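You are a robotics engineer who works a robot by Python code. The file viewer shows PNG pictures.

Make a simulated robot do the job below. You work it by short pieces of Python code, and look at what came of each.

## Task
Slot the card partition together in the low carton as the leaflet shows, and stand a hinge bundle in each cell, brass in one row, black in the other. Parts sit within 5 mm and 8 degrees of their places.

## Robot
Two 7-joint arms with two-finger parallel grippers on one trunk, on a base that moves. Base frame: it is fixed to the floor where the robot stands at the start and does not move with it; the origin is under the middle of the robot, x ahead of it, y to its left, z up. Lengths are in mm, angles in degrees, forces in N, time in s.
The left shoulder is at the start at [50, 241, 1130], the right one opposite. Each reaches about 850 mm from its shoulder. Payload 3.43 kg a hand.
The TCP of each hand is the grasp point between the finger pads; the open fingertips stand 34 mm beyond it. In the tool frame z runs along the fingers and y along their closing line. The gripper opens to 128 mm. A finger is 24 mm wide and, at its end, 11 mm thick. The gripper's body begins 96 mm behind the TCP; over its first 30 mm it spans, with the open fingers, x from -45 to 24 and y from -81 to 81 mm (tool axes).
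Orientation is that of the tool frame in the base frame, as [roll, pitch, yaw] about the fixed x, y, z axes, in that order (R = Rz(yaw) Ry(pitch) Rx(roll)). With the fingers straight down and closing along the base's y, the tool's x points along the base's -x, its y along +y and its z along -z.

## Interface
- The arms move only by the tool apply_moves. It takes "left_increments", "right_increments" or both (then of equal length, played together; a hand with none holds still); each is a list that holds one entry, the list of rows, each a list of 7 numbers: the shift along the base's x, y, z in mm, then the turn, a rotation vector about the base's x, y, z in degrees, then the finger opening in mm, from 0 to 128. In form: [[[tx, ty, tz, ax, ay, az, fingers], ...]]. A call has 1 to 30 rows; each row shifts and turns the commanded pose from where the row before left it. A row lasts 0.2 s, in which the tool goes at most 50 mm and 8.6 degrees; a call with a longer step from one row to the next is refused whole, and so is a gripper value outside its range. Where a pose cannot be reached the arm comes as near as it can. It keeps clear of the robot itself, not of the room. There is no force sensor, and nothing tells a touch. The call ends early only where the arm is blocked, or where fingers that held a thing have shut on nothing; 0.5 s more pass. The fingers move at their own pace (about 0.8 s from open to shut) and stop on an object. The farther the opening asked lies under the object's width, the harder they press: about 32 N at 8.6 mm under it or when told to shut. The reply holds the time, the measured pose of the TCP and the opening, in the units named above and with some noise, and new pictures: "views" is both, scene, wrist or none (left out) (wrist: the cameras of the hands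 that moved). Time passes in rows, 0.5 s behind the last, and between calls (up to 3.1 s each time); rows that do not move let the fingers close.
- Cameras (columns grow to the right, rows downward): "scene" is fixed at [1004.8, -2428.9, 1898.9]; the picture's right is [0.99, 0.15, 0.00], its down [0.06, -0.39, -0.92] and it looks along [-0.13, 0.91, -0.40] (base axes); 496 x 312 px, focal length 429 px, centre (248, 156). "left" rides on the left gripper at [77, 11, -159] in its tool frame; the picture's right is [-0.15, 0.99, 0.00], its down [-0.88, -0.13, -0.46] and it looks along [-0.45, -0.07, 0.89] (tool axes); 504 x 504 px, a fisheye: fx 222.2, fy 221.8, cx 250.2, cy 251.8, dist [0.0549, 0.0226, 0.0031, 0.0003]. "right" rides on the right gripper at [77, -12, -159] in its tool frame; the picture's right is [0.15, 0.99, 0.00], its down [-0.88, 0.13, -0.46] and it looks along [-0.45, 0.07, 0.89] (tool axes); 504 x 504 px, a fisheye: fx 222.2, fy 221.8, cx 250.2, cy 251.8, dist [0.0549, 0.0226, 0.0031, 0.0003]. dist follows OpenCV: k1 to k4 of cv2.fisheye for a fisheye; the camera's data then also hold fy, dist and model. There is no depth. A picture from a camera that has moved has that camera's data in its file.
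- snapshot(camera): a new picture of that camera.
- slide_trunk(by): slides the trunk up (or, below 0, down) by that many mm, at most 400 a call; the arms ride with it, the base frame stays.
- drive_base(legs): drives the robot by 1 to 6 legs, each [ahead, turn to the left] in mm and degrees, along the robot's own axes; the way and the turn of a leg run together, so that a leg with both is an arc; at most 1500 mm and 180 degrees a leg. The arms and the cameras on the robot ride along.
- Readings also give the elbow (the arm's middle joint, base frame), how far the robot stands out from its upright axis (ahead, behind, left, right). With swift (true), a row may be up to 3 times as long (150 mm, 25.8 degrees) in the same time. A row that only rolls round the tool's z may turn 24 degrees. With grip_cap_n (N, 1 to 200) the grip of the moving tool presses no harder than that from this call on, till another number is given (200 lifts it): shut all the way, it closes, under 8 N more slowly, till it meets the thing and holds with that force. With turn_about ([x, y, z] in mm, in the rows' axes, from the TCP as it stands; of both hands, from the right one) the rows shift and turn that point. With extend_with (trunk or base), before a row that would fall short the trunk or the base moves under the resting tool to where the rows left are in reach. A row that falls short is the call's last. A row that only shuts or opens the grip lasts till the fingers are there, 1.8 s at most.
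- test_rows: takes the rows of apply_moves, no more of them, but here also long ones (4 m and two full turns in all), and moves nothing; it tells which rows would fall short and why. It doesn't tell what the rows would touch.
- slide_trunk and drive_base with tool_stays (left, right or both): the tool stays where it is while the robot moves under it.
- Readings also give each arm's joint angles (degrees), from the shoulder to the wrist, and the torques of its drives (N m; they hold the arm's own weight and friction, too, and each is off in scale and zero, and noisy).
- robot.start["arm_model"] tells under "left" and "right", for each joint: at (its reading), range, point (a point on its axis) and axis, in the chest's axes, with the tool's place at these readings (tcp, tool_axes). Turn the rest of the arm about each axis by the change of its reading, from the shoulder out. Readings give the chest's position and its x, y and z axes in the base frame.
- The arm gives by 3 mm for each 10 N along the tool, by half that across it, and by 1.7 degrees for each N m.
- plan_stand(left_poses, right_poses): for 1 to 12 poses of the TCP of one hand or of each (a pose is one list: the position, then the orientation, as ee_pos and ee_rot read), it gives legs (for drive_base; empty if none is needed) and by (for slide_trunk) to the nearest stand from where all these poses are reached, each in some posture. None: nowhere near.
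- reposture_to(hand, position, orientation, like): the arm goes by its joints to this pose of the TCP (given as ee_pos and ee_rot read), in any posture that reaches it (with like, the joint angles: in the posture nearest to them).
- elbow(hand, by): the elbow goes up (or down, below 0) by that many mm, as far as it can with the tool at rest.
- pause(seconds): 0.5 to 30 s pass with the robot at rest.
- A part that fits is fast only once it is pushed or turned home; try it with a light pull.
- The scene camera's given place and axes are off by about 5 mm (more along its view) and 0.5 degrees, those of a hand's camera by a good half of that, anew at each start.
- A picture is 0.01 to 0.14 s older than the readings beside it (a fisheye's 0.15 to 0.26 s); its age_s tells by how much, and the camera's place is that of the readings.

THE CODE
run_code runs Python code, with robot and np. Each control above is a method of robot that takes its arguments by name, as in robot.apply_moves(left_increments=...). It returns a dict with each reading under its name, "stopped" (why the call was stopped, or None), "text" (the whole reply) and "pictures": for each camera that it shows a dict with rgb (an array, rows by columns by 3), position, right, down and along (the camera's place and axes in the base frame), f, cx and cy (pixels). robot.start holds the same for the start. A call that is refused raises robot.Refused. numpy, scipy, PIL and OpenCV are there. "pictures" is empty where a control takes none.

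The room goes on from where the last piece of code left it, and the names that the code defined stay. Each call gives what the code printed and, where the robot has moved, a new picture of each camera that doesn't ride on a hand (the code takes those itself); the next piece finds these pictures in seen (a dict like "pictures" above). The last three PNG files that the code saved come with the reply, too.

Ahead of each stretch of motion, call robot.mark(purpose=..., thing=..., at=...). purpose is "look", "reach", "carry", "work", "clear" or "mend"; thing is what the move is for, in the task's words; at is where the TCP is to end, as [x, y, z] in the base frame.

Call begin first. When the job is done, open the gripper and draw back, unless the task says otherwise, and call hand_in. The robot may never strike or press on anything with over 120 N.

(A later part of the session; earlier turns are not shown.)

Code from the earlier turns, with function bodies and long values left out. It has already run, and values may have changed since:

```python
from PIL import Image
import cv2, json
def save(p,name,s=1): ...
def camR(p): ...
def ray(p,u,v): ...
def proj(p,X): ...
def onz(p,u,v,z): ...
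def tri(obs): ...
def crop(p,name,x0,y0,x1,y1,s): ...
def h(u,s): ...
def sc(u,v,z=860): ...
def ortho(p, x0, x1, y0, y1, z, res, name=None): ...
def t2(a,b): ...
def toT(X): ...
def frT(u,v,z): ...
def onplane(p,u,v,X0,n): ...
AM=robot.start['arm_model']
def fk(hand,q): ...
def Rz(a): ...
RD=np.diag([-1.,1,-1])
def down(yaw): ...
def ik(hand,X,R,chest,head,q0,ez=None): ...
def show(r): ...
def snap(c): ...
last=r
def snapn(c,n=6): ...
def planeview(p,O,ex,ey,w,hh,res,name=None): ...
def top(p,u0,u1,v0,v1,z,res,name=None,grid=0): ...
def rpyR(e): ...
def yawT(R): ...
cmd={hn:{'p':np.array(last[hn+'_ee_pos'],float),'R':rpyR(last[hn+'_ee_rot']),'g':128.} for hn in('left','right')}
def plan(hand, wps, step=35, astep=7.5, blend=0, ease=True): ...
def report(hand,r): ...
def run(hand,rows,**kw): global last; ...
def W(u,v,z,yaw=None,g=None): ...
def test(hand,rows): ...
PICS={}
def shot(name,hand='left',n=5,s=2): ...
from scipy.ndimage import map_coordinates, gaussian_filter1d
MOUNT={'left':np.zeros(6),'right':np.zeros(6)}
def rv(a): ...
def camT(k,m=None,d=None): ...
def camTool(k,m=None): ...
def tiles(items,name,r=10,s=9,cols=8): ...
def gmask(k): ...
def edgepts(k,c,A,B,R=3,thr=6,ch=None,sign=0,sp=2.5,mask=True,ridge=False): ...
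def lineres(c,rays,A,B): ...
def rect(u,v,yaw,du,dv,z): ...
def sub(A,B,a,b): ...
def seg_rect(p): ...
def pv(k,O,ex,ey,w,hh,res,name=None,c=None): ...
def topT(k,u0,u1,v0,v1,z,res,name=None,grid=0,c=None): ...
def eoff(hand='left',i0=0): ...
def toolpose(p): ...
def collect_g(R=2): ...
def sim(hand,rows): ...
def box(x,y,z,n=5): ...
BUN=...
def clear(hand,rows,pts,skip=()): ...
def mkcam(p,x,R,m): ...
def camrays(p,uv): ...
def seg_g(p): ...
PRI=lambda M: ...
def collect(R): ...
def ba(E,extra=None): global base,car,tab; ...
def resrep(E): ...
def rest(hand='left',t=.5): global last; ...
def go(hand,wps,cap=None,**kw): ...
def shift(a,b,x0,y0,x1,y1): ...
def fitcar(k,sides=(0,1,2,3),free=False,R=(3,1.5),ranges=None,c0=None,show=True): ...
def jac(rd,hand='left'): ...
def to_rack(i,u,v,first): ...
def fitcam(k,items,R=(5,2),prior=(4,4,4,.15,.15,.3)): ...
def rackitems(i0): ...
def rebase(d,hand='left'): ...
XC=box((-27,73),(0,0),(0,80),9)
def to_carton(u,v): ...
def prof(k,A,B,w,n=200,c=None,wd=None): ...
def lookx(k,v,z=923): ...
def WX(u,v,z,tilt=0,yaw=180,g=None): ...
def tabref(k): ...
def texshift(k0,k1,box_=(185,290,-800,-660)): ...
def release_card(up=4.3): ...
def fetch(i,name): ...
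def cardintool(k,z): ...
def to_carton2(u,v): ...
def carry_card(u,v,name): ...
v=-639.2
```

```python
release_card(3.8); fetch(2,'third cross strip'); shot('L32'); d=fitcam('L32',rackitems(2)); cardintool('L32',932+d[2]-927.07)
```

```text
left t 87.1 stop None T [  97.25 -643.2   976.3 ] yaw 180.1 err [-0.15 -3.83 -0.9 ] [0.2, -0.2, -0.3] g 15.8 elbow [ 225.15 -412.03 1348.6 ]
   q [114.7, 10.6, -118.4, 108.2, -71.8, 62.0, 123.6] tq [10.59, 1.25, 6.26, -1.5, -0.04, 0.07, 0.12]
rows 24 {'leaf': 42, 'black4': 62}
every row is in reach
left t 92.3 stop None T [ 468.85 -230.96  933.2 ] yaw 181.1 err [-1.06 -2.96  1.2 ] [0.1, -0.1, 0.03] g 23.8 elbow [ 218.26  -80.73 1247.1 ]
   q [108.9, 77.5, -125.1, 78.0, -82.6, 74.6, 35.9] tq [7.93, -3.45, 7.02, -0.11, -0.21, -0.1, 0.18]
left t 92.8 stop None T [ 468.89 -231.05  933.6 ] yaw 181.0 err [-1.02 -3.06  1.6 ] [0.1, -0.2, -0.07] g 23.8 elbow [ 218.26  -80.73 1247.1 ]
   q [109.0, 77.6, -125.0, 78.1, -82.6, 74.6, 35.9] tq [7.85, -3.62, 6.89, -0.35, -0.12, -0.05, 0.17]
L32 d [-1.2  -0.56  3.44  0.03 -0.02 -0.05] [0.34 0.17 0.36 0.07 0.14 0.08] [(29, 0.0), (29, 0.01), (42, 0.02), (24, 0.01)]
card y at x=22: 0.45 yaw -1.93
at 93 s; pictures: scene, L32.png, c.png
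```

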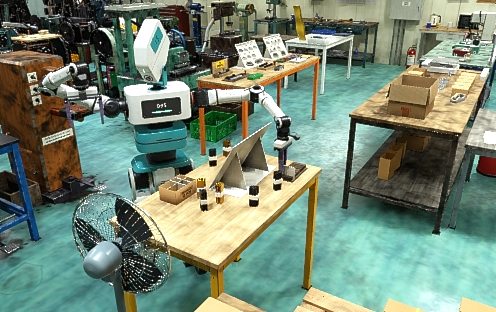

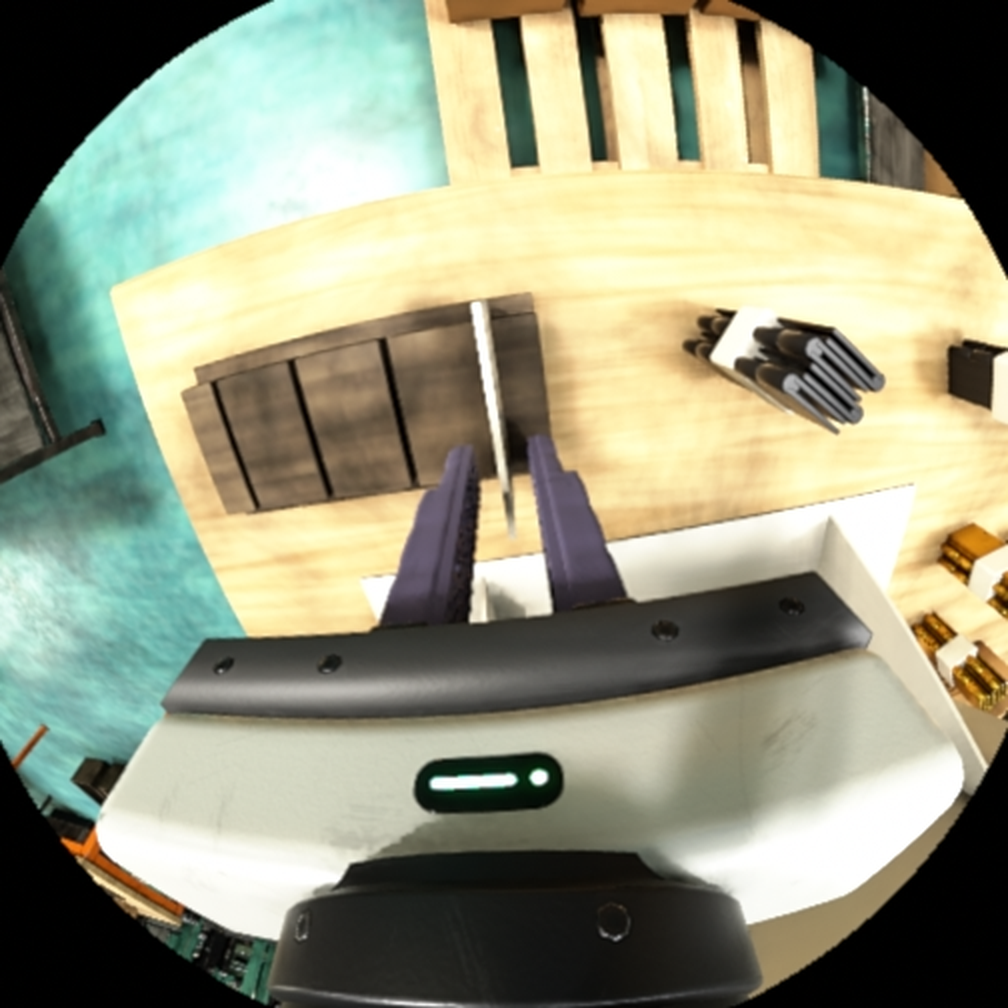

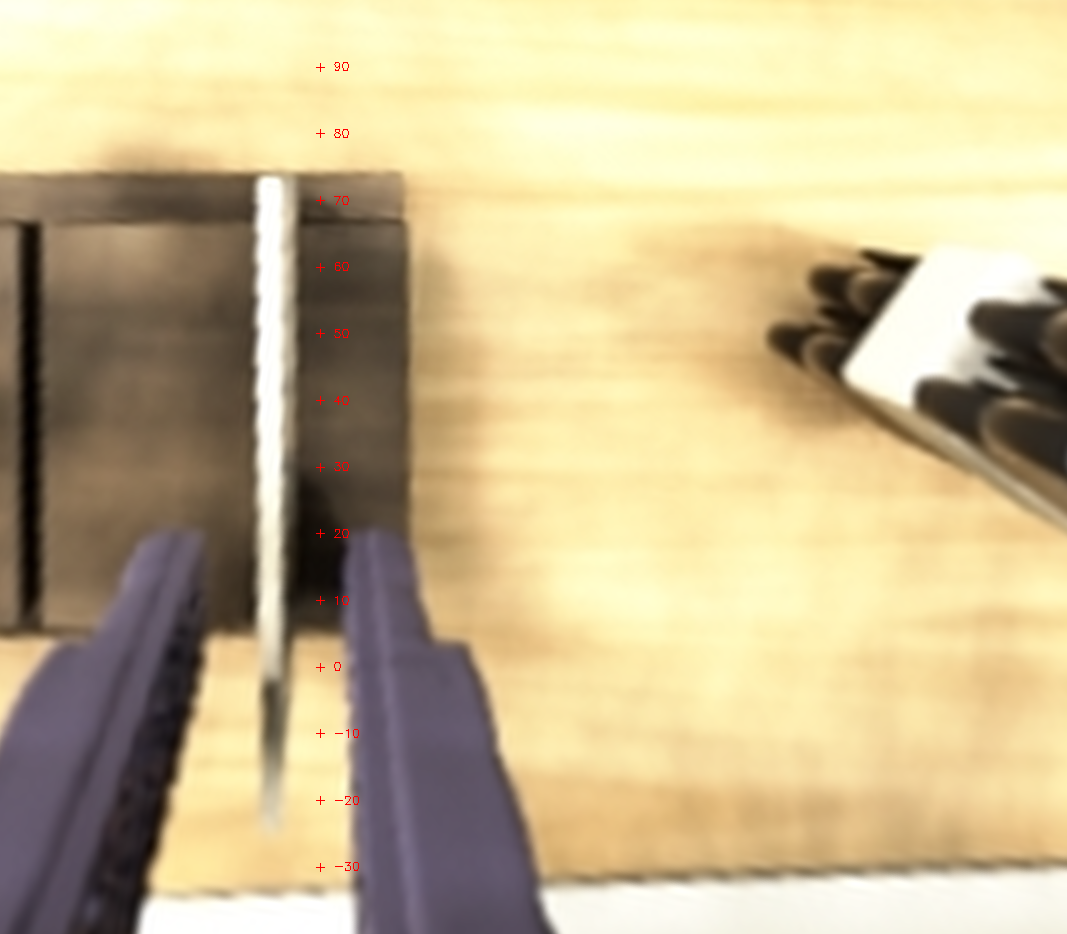

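```python
run('left',[[0]*7]*2)
XB=np.array([24.0,0,78.2])
carry_card(123.3,-717,'third cross strip into the right slot'); lookx('L33',-705);
```

```text
left t 93.8 stop None T [ 468.89 -231.05  933.7 ] yaw 181.1 err [-1.02 -3.06  1.7 ] [0.0, -0.2, 0.03] g 1.6 elbow [ 218.26  -80.73 1247.1 ]
   q [109.0, 77.6, -125.0, 78.1, -82.6, 74.6, 35.9] tq [7.42, -3.81, 6.9, -0.51, -0.13, -0.05, 0.14]
rows 28 {'leaf': 35, 'brass2': 63, 'black4': 61}
every row is in reach
left t 99.9 stop None T [  93.81 -719.97 1005.8 ] yaw 180.2 err [-0.1  -2.97 -0.54] [-0.0, 0.2, 0.2] g 1.6 elbow [ 184.79 -463.27 1358.1 ]
   q [116.0, -2.1, -116.2, 90.1, -65.0, 67.5, 117.9] tq [11.46, 3.23, 6.01, -2.28, -0.29, -0.07, 0.09]
left t 100.4 stop None T [  94.25 -720.   1005.9 ] yaw 180.1 err [ 0.35 -3.   -0.44] [-0.0, 0.2, 0.1] g 1.6 elbow [ 182.89 -462.34 1357.4 ]
   q [116.0, -2.0, -116.2, 90.1, -65.0, 67.6, 117.8] tq [11.34, 3.01, 6.07, -2.27, -0.18, 0.05, 0.14]
L33 carton [ 122.29 -678.96    0.32   99.75  153.56  924.34] [(0, 38, 0.04), (1, 62, 0.09), (2, 41, -0.1), (3, 19, 0.19)]
at 100 s; pictures: scene, t.png
```

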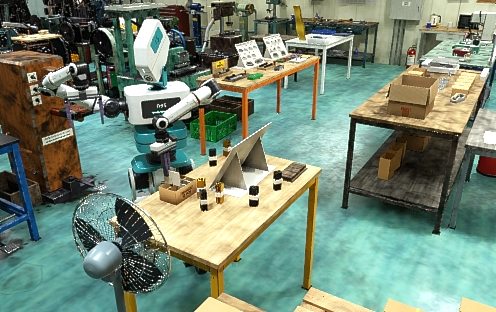

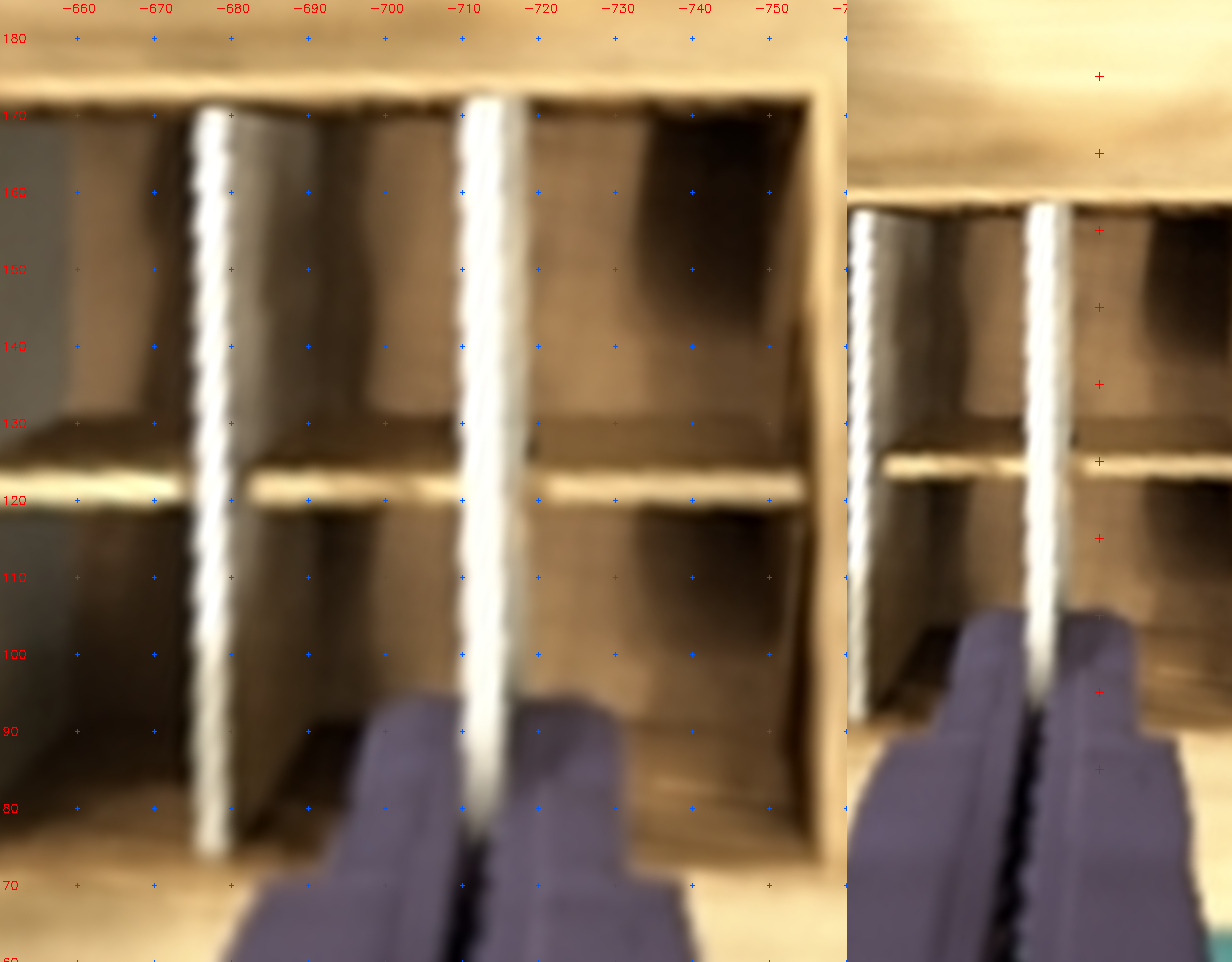

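```python
v=-716.5
go('left',[WX(123.,v,921.5,4,180.3),WX(120.9,v,920.5,4,180.3),WX(120.9,v,911,3,180.3)],step=[4,1.5,2.5],astep=1.2)
if last['left_joint torques'][0]>10 and abs(last['left_joint torques'][5])<.2:
    go('left',[WX(121.1,v,902,0,180.3),WX(121.1,v,890,0,180.3),WX(121.1,v-.3,873,0,180.3)],step=[3,5,4],astep=1.2)
    if last['left_joint torques'][0]>9.6:
        robot.mark(purpose='work',thing='press the third cross strip home',at=frT(97,v,928).round().tolist())
        go('left',[WX(121.2,v-.6,848,0,180.3)],step=4)
rest(); lookx('L34',-705);
```

```text
left t 102.5 stop None T [  92.65 -721.1   987.2 ] yaw 180.1 err [-0.19 -4.48 -0.64] [0.22, -0.3, -0.19] g 1.6 elbow [ 187.85 -467.74 1348.9 ]
   q [113.9, -2.7, -117.5, 89.7, -66.1, 65.9, 118.1] tq [10.95, 3.03, 5.91, -1.91, -0.25, -0.09, 0.16]
left t 105.0 stop None T [  96.16 -720.94  952.1 ] yaw 180.1 err [-0.94 -4.01  0.9 ] [0.2, -0.2, -0.2] g 1.6 elbow [ 200.55 -467.52 1321.9 ]
   q [109.0, -1.7, -119.6, 88.5, -67.6, 62.5, 116.2] tq [11.37, 2.39, 6.11, -1.9, -0.09, 0.0, 0.12]
left t 106.8 stop None T [  95.83 -719.88  930.1 ] yaw 180.3 err [-1.37 -2.66  3.9 ] [0.4, -0.2, 0.0] g 1.6 elbow [ 194.75 -477.75 1307.6 ]
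   q [106.6, -2.9, -121.2, 87.2, -69.1, 60.8, 116.6] tq [9.77, 1.25, 4.72, -1.95, -0.55, -0.44, 0.15]
left t 107.3 stop None T [  95.85 -720.2   930.1 ] yaw 180.3 err [-1.35 -2.97  3.9 ] [0.4, -0.2, 0.0] g 1.6 elbow [ 194.75 -477.75 1307.6 ]
   q [106.6, -3.0, -121.2, 87.1, -69.1, 60.9, 116.5] tq [10.26, 1.66, 4.47, -1.64, -0.53, -0.53, 0.15]
L34 carton [ 122.23 -678.84   -0.17   99.75  153.55  919.34] [(0, 49, 0.25), (1, 91, -0.02), (2, 56, 0.04), (3, 8, -1.42)]
at 107 s; pictures: scene, t.png
```

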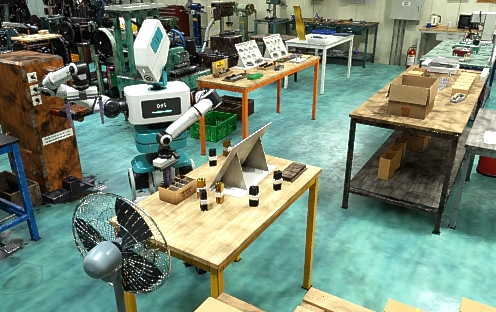

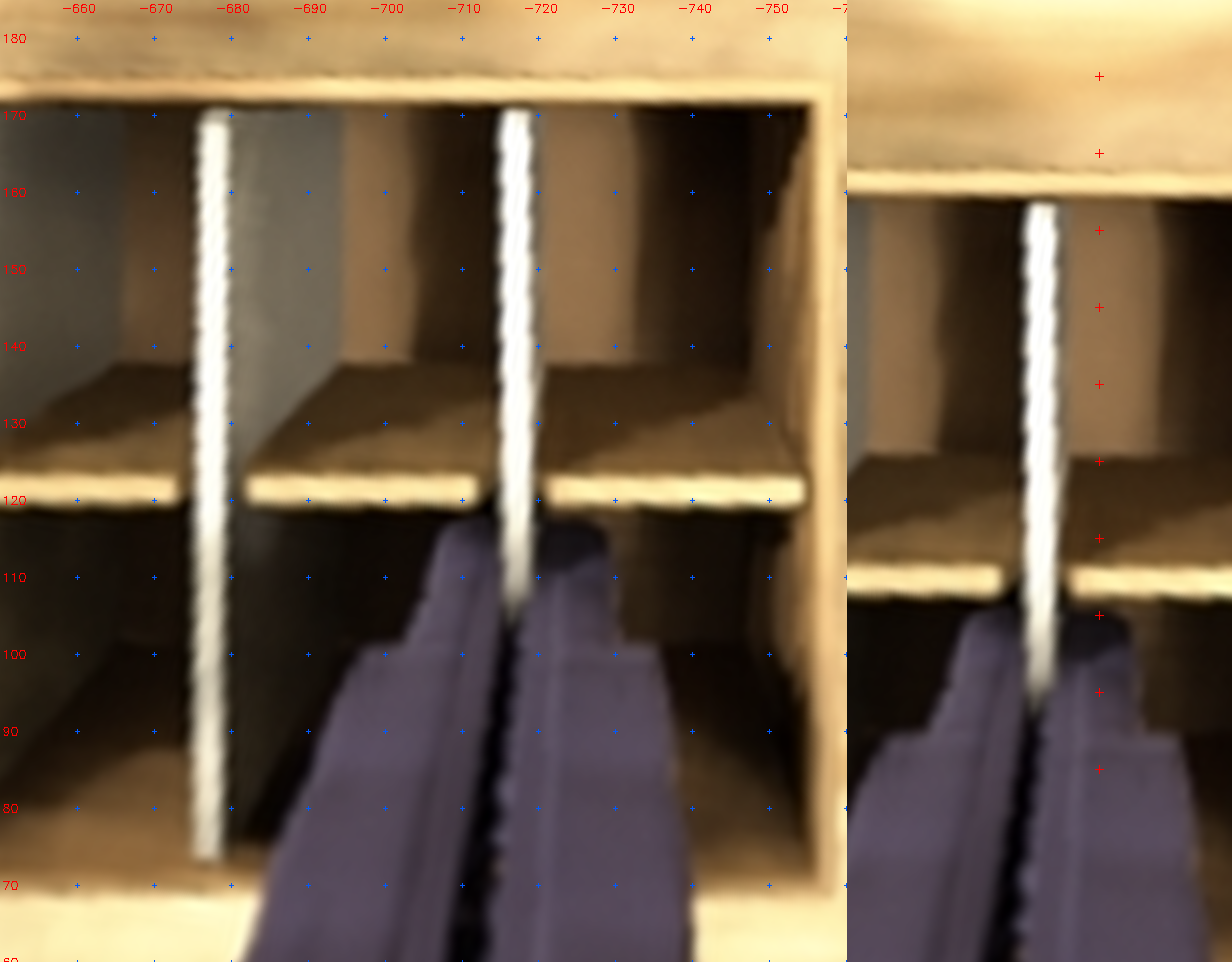

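```python
def vcam(k,X,fov=130,n=420,c=None,up=(0,0,1)):
    c=c or camT(k); d=np.array(X,float)-c['position']; D=np.linalg.norm(d); d/=D
    ex=np.cross(d,up); ex/=np.linalg.norm(ex); ey=np.cross(d,ex)
    im=pv(k,np.array(X)-fov/2*(ex+ey),ex,ey,fov,fov,fov/n,c=c)[:n,:n].copy(); cv2.putText(im,k,(3,14),0,.5,(255,0,0),1); return im
def grid(ims,cols,name):
    ims=list(ims)
    while len(ims)%cols: ims.append(ims[0]*0)
    Image.fromarray(np.vstack([np.hstack(ims[i:i+cols]) for i in range(0,len(ims),cols)])).save(name)
grid([vcam(k,[232,-630,905]) for k in['L9','L14','L18','L31']]+[vcam(k,[515,-355,905]) for k in['L28','L32']],3,'t.png')
grid([topT(k,185,275,-675,-585,948,.25,None,10) for k in['L2','L9','L14','L18','L31','L29','L33','L26']],4,'c.png')
Image.fromarray(vcam('L18',[245,-460,915],200,1000)).save('l.png')
```

```text
at 107 s; pictures: t.png, c.png, l.png
```

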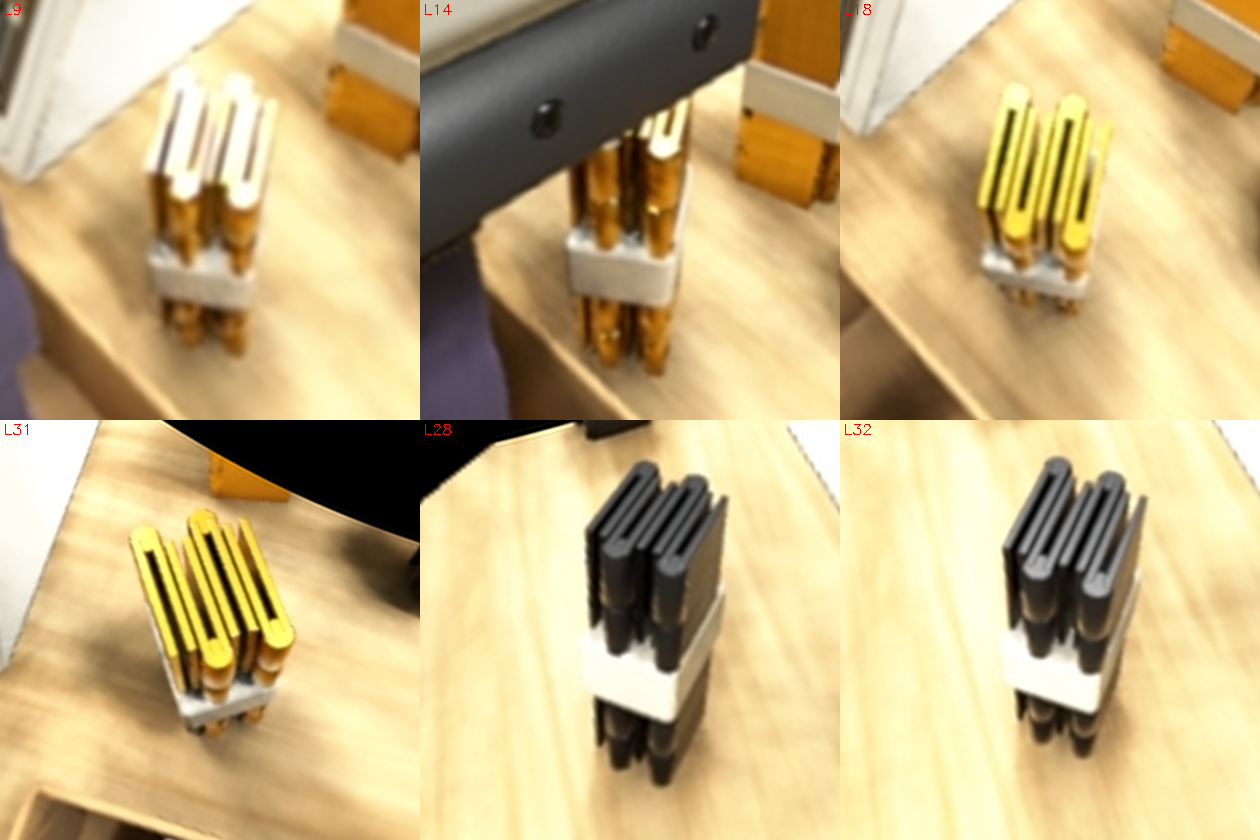

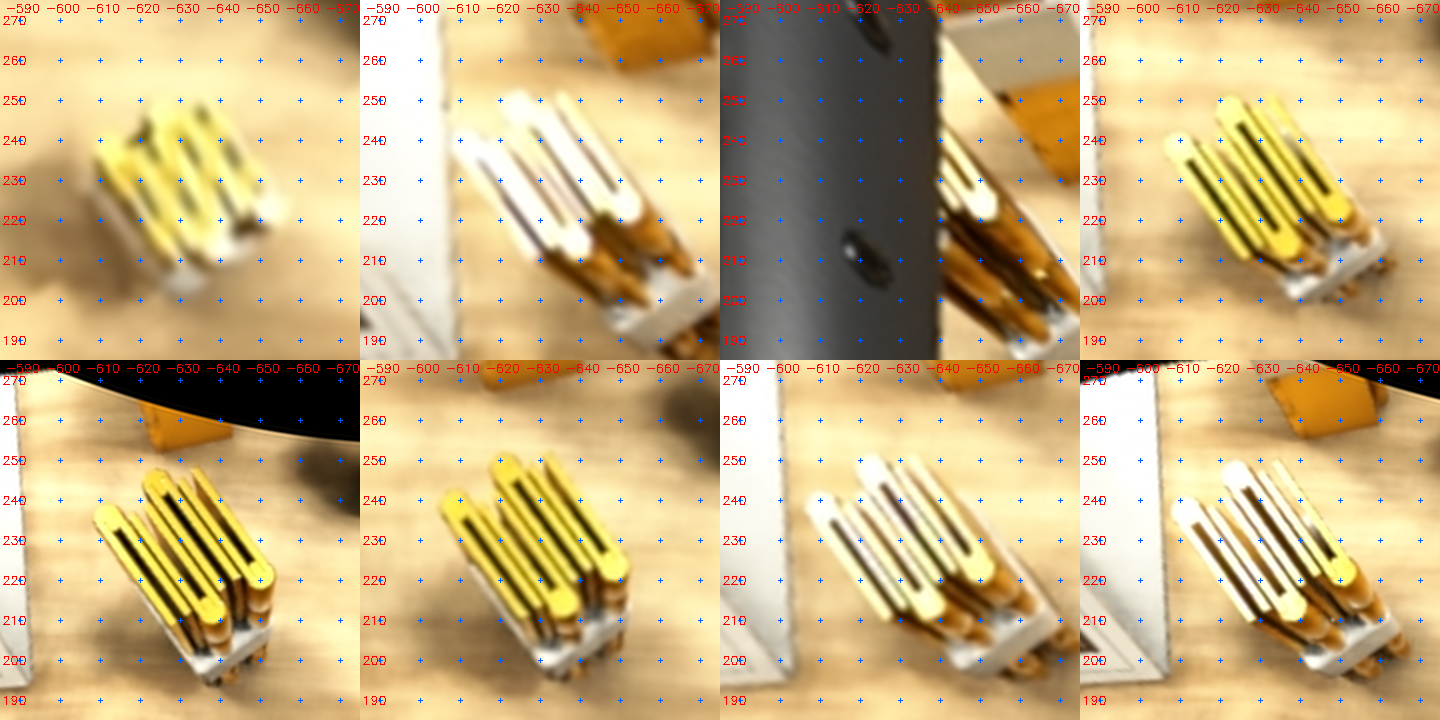

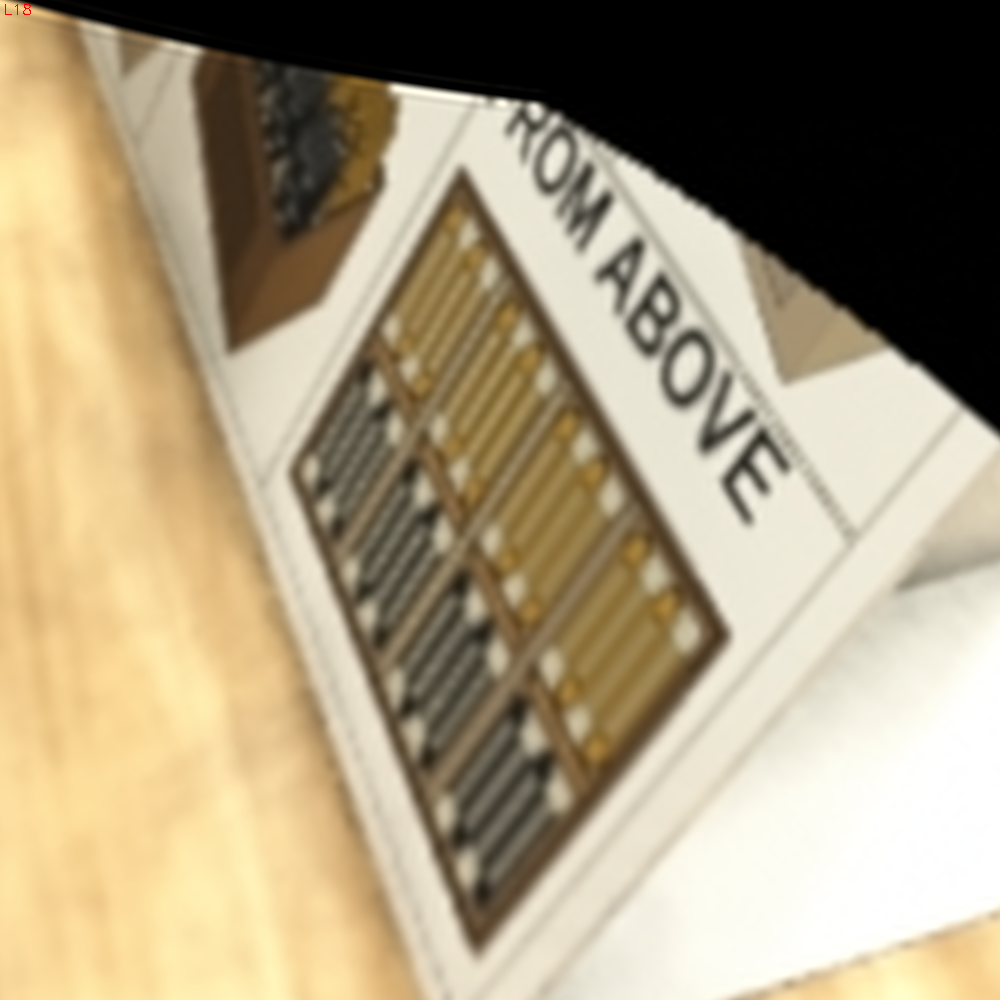

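```python
CREF=np.array([122.6,-678.7,924.3])
def carcam(k,show=False):
    PICS[k]['d']=np.zeros(6); par=fitcar(k,R=(4,1.5),show=show); PICS[k]['d']=np.r_[CREF-par[[0,1,5]],0,0,0]; return par
for k in['L18','L26','L29','L31','L33','L34']: carcam(k)
def gr(k,bx,z):
    A=cv2.cvtColor(topT(k,*bx,z,.25),cv2.COLOR_RGB2GRAY).astype(np.float32); return cv2.GaussianBlur(A,(0,0),1.5)-cv2.GaussianBlur(A,(0,0),8)
for a,b in(('L31','L34'),('L29','L33'),('L31','L9')):
    zs=np.arange(940,960,.5); sc_=[np.corrcoef(gr(a,(213,247,-647,-613),z).ravel(),gr(b,(213,247,-647,-613),z).ravel())[0,1] for z in zs]; print(a,b,zs[np.argmax(sc_)],max(sc_))
def bview(k,u,v,yaw,z,half=35,res=.15,c=None):
    R=Rz(yaw); im=pv(k,np.array([u,v,z])+R@[half,half,0],R@[0,-1,0],R@[-1,0,0],2*half,2*half,res,c=c).copy()
    for a in range(-30,31,10):
        for b in range(-30,31,10): cv2.drawMarker(im,(int(round((half+a)/res)),int(round((half+b)/res))),(0,90,255) if a or b else (255,0,0),cv2.MARKER_CROSS,5,1)
    cv2.putText(im,k,(3,14),0,.5,(255,0,0),1); return im
grid([bview(k,229.5,-630,36,949) for k in['L31','L26','L18']]+[bview('L31',229.5,-630,36,z) for z in[909,889,849]],3,'c.png')
L_=[('brass3','L18'),('brass3','L9'),('black2','L18'),('black2','L9'),('black3','L3'),('black4','L32'),('black1','L1'),('black1','L18'),('brass1','L0'),('brass1','L2'),('brass4','L2'),('brass4','L1')]
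grid([topT(k,BUN[n][0]-45,BUN[n][0]+45,BUN[n][1]-45,BUN[n][1]+45,949 if (n,k)!=('brass4','L1') else 849,.25,None,10) for n,k in L_],4,'t.png')
q=np.array(AM['left']['at'])
for a in(2,20,30,40,50,135,144): q[3]=a; P_=fk('left',q)[2]; print(a,np.linalg.norm(P_[5]-P_[1]))
```

```text
L31 L34 948.5 0.8726699568707545
L29 L33 947.5 0.9287079557238486
L31 L9 942.0 0.7585131822991769
2 610.657038428749
20 607.7187960272845
30 599.6024548486591
40 586.9240844408445
50 569.7802619176322
135 270.49025421793027
144 226.67603916637566
at 107 s; pictures: c.png, t.png
```

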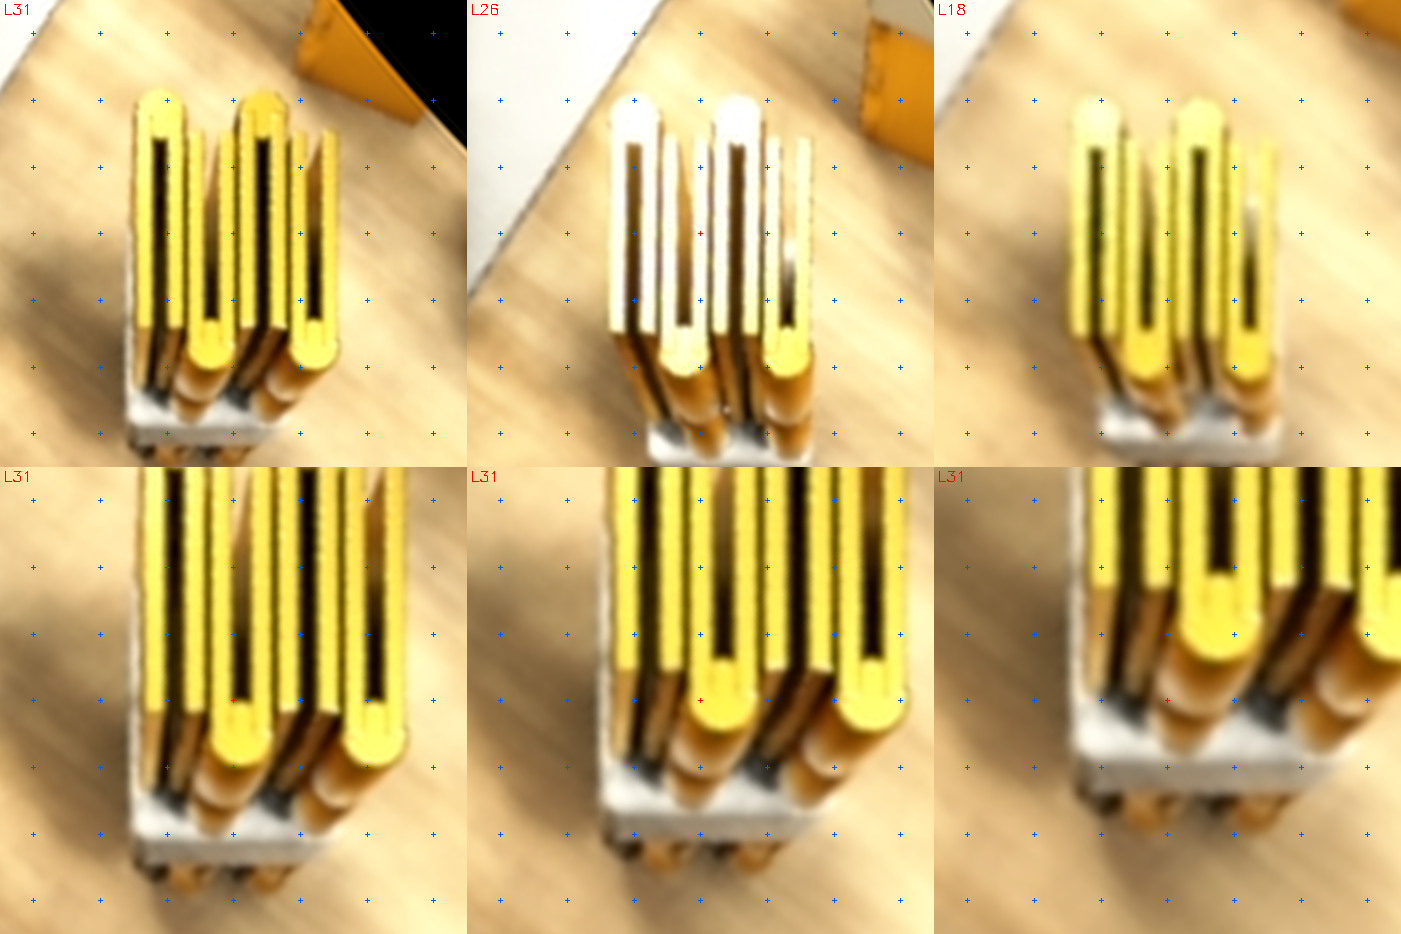

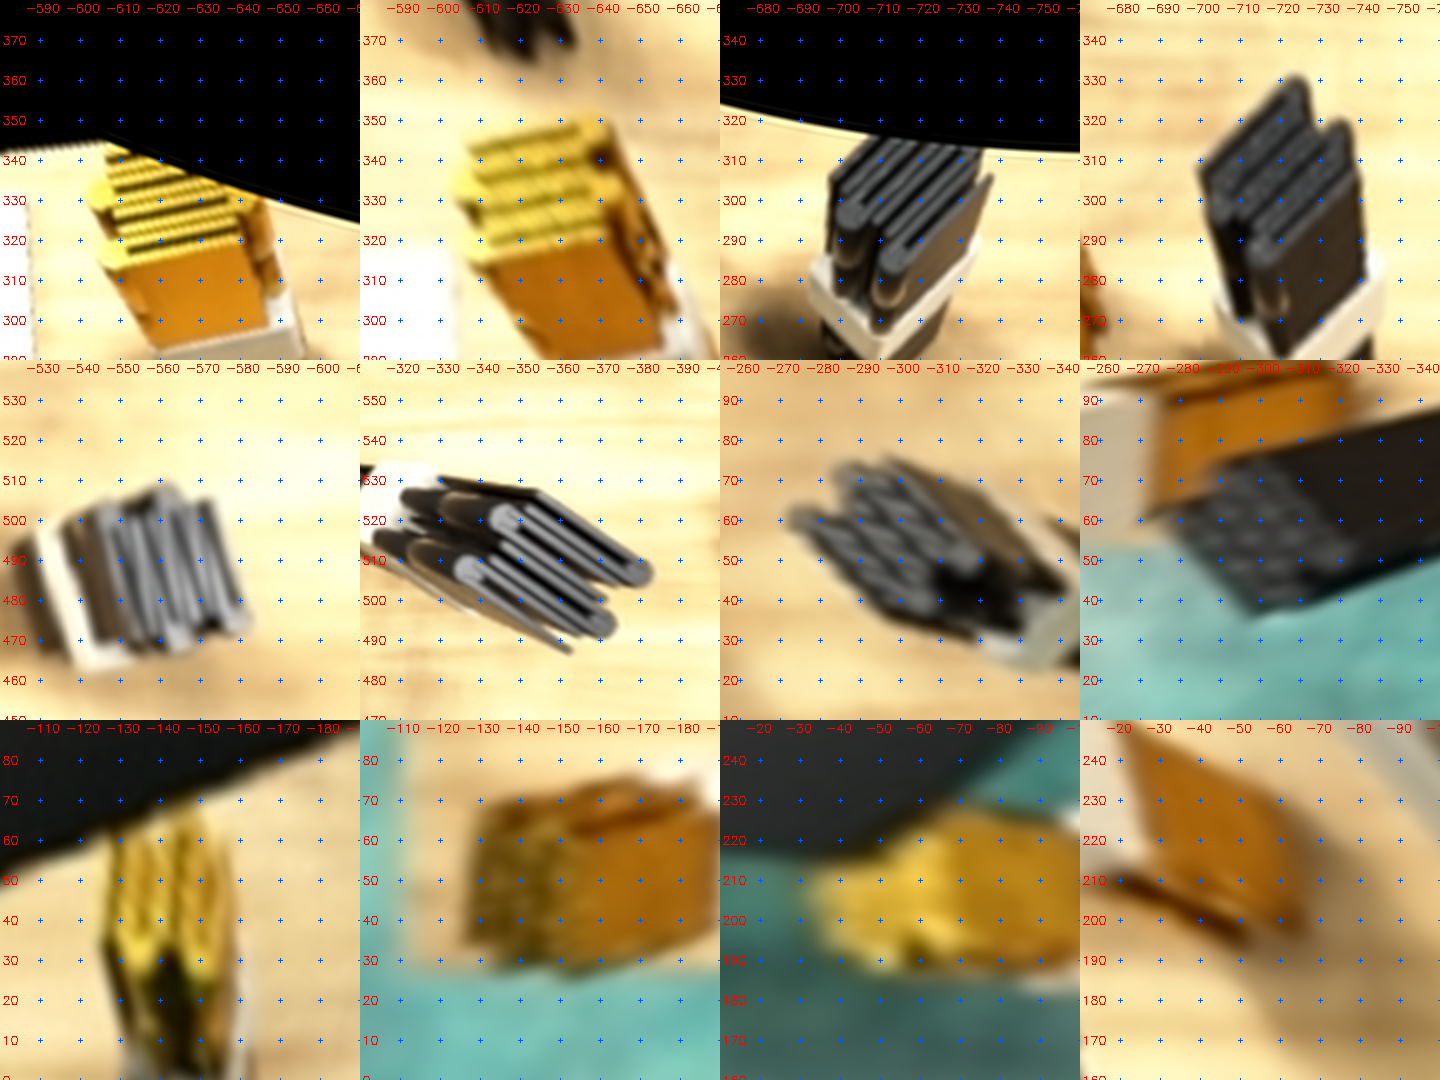

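```python
BUN={'brass2':(229.3,-630,36),'brass3':(332,-624,101),'black2':(307,-717,-47),'black3':(489,-563,13),'black4':(508,-358,55),'black1':(55,-296,50),'brass1':(47,-141,3),'brass4':(209,-52,-10)}
from scipy.optimize import minimize
def btemplate():
    P_=[];N=[]
    for y,s_ in((11.55,1),(3.85,-1),(-3.85,1),(-11.55,-1)):
        for x in np.arange(-13,14,2.):
            for o,n in((3.35,1),(1.1,-1),(-1.1,1),(-3.35,-1)): P_.append([x,y+o,0]); N.append([0,n*.5,0])
        for a in np.radians(np.arange(-90,91,12)): P_.append([s_*(17.6+3.4*np.cos(a)),y+3.4*np.sin(a),0]); N.append([s_*np.cos(a),np.sin(a),0])
        for o in(-.5,0,.5): P_.append([s_*13.8,y+o,0]); N.append([-s_,0,0])
        for o in(-2.6,-1.8,1.8,2.6): P_.append([-s_*14.8,y+o,0]); N.append([-s_,0,0])
    return np.array(P_),np.array(N)
BP,BN=btemplate()
def fitbun(k,u,v,yaw,z=948.3,rng=5,ra=6,rz=4,c=None,name='c.png',use=None):
    c=c or camT(k); im=np.sqrt(PICS[k]['rgb'].astype(float)+4); BP_,BN_=(BP,BN) if use is None else (BP[use],BN[use])
    w=np.linalg.norm(BN_,axis=1); n=BN_/w[:,None]
    def score(x):
        R=Rz(x[2]); o=np.array([x[0],x[1],x[3]]); q=proj(c,np.vstack([BP_-.6*n,BP_+.6*n])@R.T+o)
        s=np.stack([map_coordinates(im[...,j],[q[:,1],q[:,0]],order=1) for j in range(3)],1); d=s[:len(n)]-s[len(n):]
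        g=np.where(w<.9,d[:,:2].mean(1),np.linalg.norm(d,axis=1)/1.5)
        return -(w*np.sign(g)*np.sqrt(np.abs(g)+.1)).mean()
    cand=[(score([u+a,v+b,yaw+t,z+dz]),u+a,v+b,yaw+t,z+dz) for a in np.arange(-rng,rng+.1,1) for b in np.arange(-rng,rng+.1,1) for t in np.arange(-ra,ra+.1,3) for dz in([-rz/1.5,0,rz/1.5] if rz else [0])]
    cand.sort(); best=None
    for cd in cand[:5]:
        x0=np.array(cd[1:]); s=minimize(lambda x:score(x)+(0 if rz else (x[3]-z)**2),x0,method='Nelder-Mead',options=dict(initial_simplex=np.vstack([x0,x0+np.diag([.6,.6,1.5,1.5])]),xatol=.02,fatol=1e-4))
        if best is None or s.fun<best.fun: best=s
    x=best.x; print(k,'bundle',x,'score %.2f'%-best.fun)
    a=bview(k,*x,half=40,res=.15,c=c); a=(255*(a/255.)**.7).astype(np.uint8); b=a.copy()
    for p in BP_: cv2.circle(b,(int(round((40-p[1])/.15)),int(round((40-p[0])/.15))),1,(255,0,0),-1)
    if name: Image.fromarray(np.hstack([a,b])).save(name)
    return x
fitbun('L31',229,-630,36,name=None); fitbun('L34',229,-630,36,name=None)
release_card(3.8)
b=BUN['brass3']
rows=plan('left',[W(125,-705,1035,170,30),W(b[0]-15,b[1]-5,1045,103,54),W(b[0],b[1],1010,101,54),W(b[0],b[1],963,101,54)],step=[30,35,25,16],astep=8,blend=1)
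m=clear('left',rows,np.zeros((1,3)),skip=['brass3']); t=test('left',rows)
```

```text
L31 bundle [ 230.57 -629.96   35.99  948.26] score 1.31
L34 bundle [ 231.02 -630.14   35.52  949.72] score 0.99
left t 109.4 stop None T [  95.59 -721.39  980.5 ] yaw 180.3 err [-1.61 -4.16  0.5 ] [0.4, -0.3, 0.0] g 15.8 elbow [ 195.47 -466.5  1332.8 ]
   q [111.5, -1.0, -117.0, 88.2, -65.3, 65.9, 115.3] tq [11.37, 1.48, 6.31, -2.28, -0.01, 0.09, 0.13]
rows 16 {'leaf': 26, 'brass2': 36, 'black2': 49, 'black3': 96}
every row is in reach
at 109 s; pictures: scene
```

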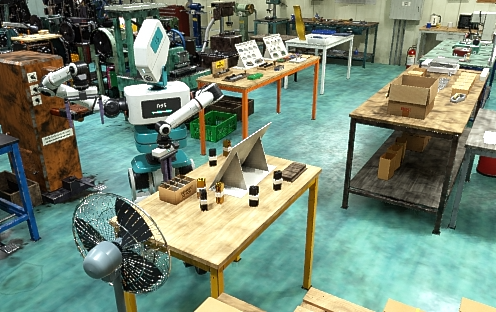

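```python
robot.mark(purpose='reach',thing='first brass hinge bundle',at=frT(b[0],b[1],963).round().tolist())
run('left',rows); rest(); shot('L35'); x=fitbun('L35',*b)
```

```text
left t 112.9 stop None T [ 332.22 -627.07  962.2 ] yaw 101.2 err [ 0.22 -3.07 -0.8 ] [-0.41, 0.02, 0.2] g 54.2 elbow [ 274.33 -336.82 1271.9 ]
   q [100.5, 27.3, -113.0, 77.1, -76.4, 74.3, 3.8] tq [13.9, -0.73, 6.81, -1.18, -0.18, -0.14, 0.16]
left t 113.4 stop None T [ 332.17 -627.2   962.6 ] yaw 101.2 err [ 0.17 -3.2  -0.4 ] [-0.39, -0.08, 0.2] g 54.2 elbow [ 274.33 -336.82 1271.9 ]
   q [100.6, 27.3, -113.0, 77.1, -76.5, 74.3, 3.8] tq [14.42, 0.15, 6.74, -1.0, -0.11, -0.05, 0.14]
L35 bundle [ 333.97 -621.76  101.9   950.01] score 0.89
at 113 s; pictures: scene, L35.png, c.png
```

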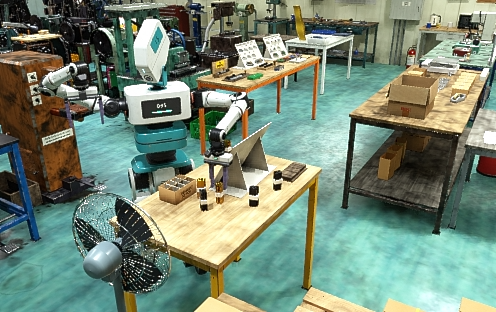

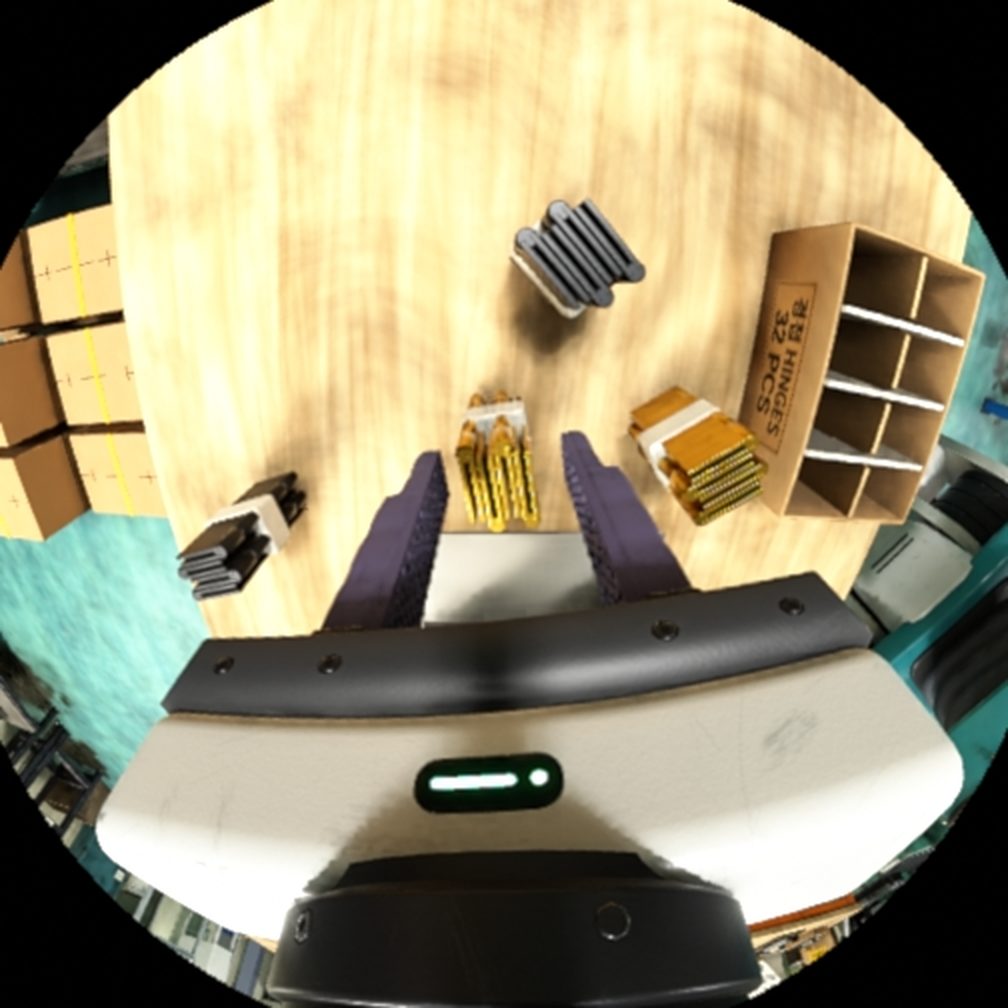

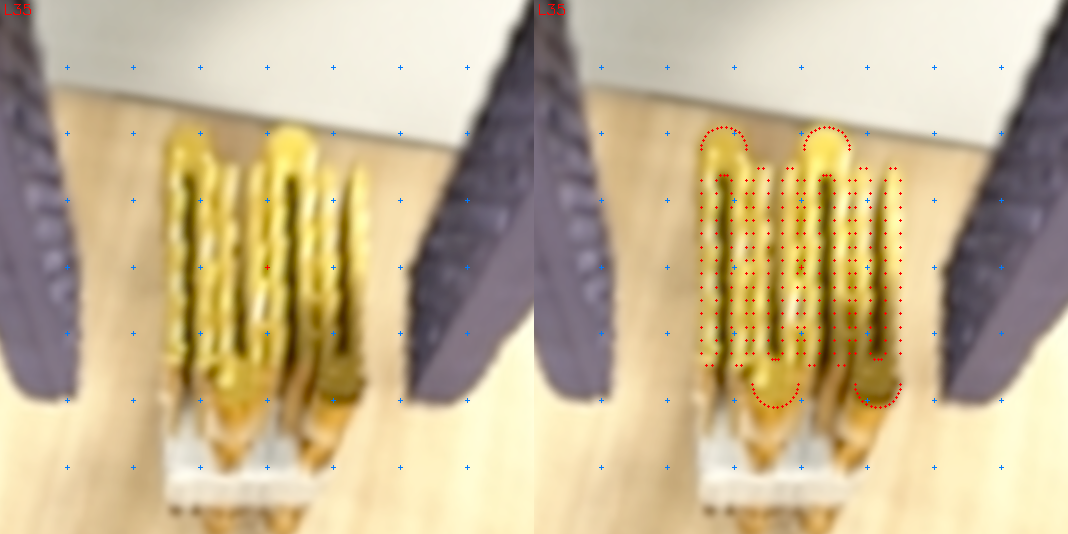

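```python
x2=fitbun('L35',*BUN['black2'],name=None); x3=fitbun('L35',*BUN['brass2'],name=None)
def grip_at(x,yaw,z):
    rows=plan('left',[W(x[0],x[1],z,yaw)],step=6); rows+=[[0]*7]*3
    run('left',rows); rest()
grip_at(x,x[2],964)
def inhand(k,ang,z0,**kw):
    # camera in a frame hung on the tool: z up, x away from the camera side
    c=mkcam(PICS[k],np.zeros(3),RD,MOUNT['left']); return fitbun(k,0,0,ang,z0,c=c,**kw),c
shot('L36',s=0); ih,c=inhand('L36',0,-14,rng=3,ra=3)
```

```text
L35 bundle [ 307.85 -716.06  -45.56  947.74] score 1.11
L35 bundle [ 233.65 -631.33   35.87  952.2 ] score 0.79
left t 114.6 stop None T [ 334.44 -624.08  965.1 ] yaw 102.0 err [ 0.47 -2.32  1.1 ] [-0.41, 0.01, 0.1] g 32.0 elbow [ 276.12 -336.94 1274.  ]
   q [100.6, 27.5, -113.1, 77.0, -76.4, 74.5, 4.3] tq [13.55, -0.66, 6.6, -0.75, 0.24, 0.2, 0.07]
left t 115.1 stop None T [ 334.44 -624.08  965.1 ] yaw 102.0 err [ 0.47 -2.32  1.1 ] [-0.41, 0.01, 0.1] g 32.0 elbow [ 276.12 -336.94 1274.  ]
   q [100.6, 27.5, -113.1, 77.0, -76.3, 74.5, 4.2] tq [13.38, -0.84, 6.58, -0.59, 0.2, 0.16, 0.14]
L36 bundle [  0.72  -0.23   0.07 -14.25] score 0.90
at 115 s; pictures: scene, c.png
```

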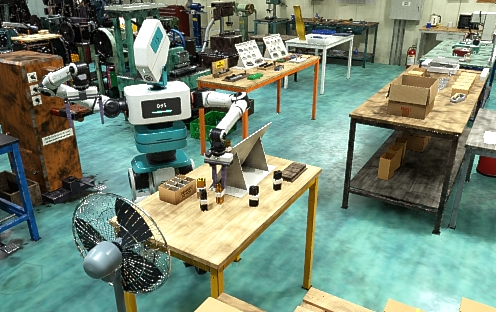

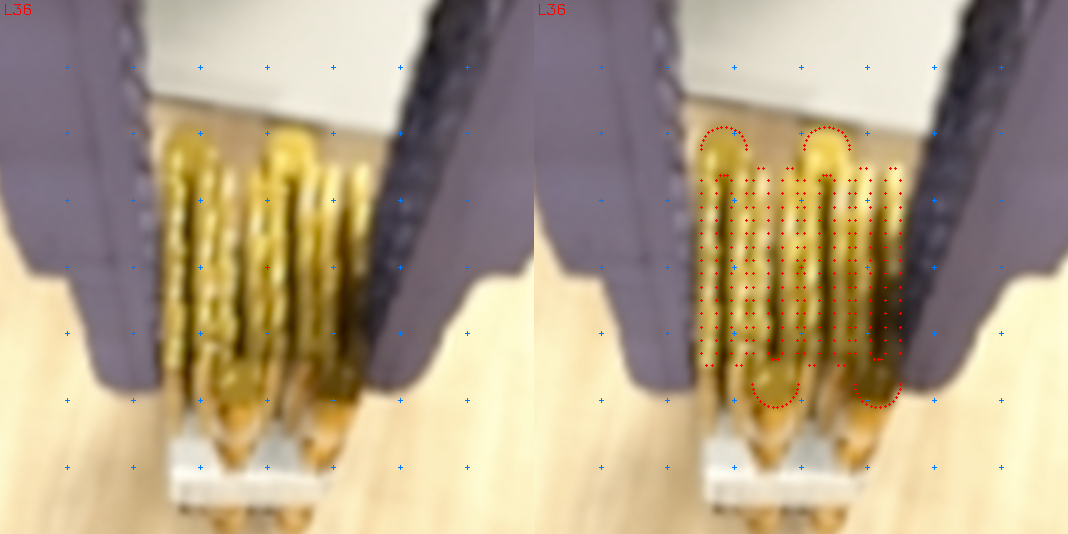

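```python
BUN['black2']=(307.9,-716.1,-45.6); BUN['brass2']=(231,-630.2,36)
BB=box((-22,22),(-22,22),(10,118),5)
robot.mark(purpose='carry',thing='first brass hinge bundle into the far right cell',at=frT(148,-737,967).round().tolist())
p=toT(cmd['left']['p'])
rows=plan('left',[W(p[0],p[1],1000),W(p[0]-8,p[1]-8,1095,106),W(165,-725,1095,176),W(148,-737,1048,180.2)],step=[16,30,35,16],astep=8,blend=1.2)
m=clear('left',rows,BB,skip=['brass3']); t=test('left',rows)
assert m>18
run('left',rows); rest(); del BUN['brass3']
shot('L37'); par=fitcar('L37',R=(4,1.5)); ih,c=inhand('L37',0,-14,rng=3,ra=3)
topT('L37',60,195,-775,-590,par[5]-1.5,.15,'t.png',10);
```

```text
rows 19 {'leaf': 29, 'brass2': 22, 'black2': 23, 'black3': 94}
every row is in reach
left t 119.4 stop None T [ 146.24 -740.1  1047.  ] yaw 180.2 err [-1.76 -3.1  -1.  ] [0.3, 0.0, 0.0] g 32.0 elbow [ 193.62 -454.05 1355.3 ]
   q [115.3, 0.7, -114.6, 77.3, -58.9, 74.8, 103.2] tq [15.65, 3.58, 7.67, -3.27, -0.08, -0.11, 0.21]
left t 119.9 stop None T [ 146.14 -740.13 1047.5 ] yaw 180.1 err [-1.86 -3.13 -0.5 ] [0.3, 0.0, -0.1] g 32.0 elbow [ 196.39 -456.79 1356.1 ]
   q [115.3, 0.8, -114.6, 77.3, -58.9, 74.8, 103.2] tq [15.18, 3.26, 7.68, -3.57, -0.1, -0.01, 0.14]
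L37 carton [ 122.98 -679.68   -0.08   99.75  153.56  925.  ] [(0, 30, -0.02), (1, 52, 0.01), (2, 11, -0.52), (3, 12, 0.05)]
L37 bundle [  0.61   0.1   -0.1  -15.02] score 0.74
at 120 s; pictures: scene, L37.png, c.png, t.png
```

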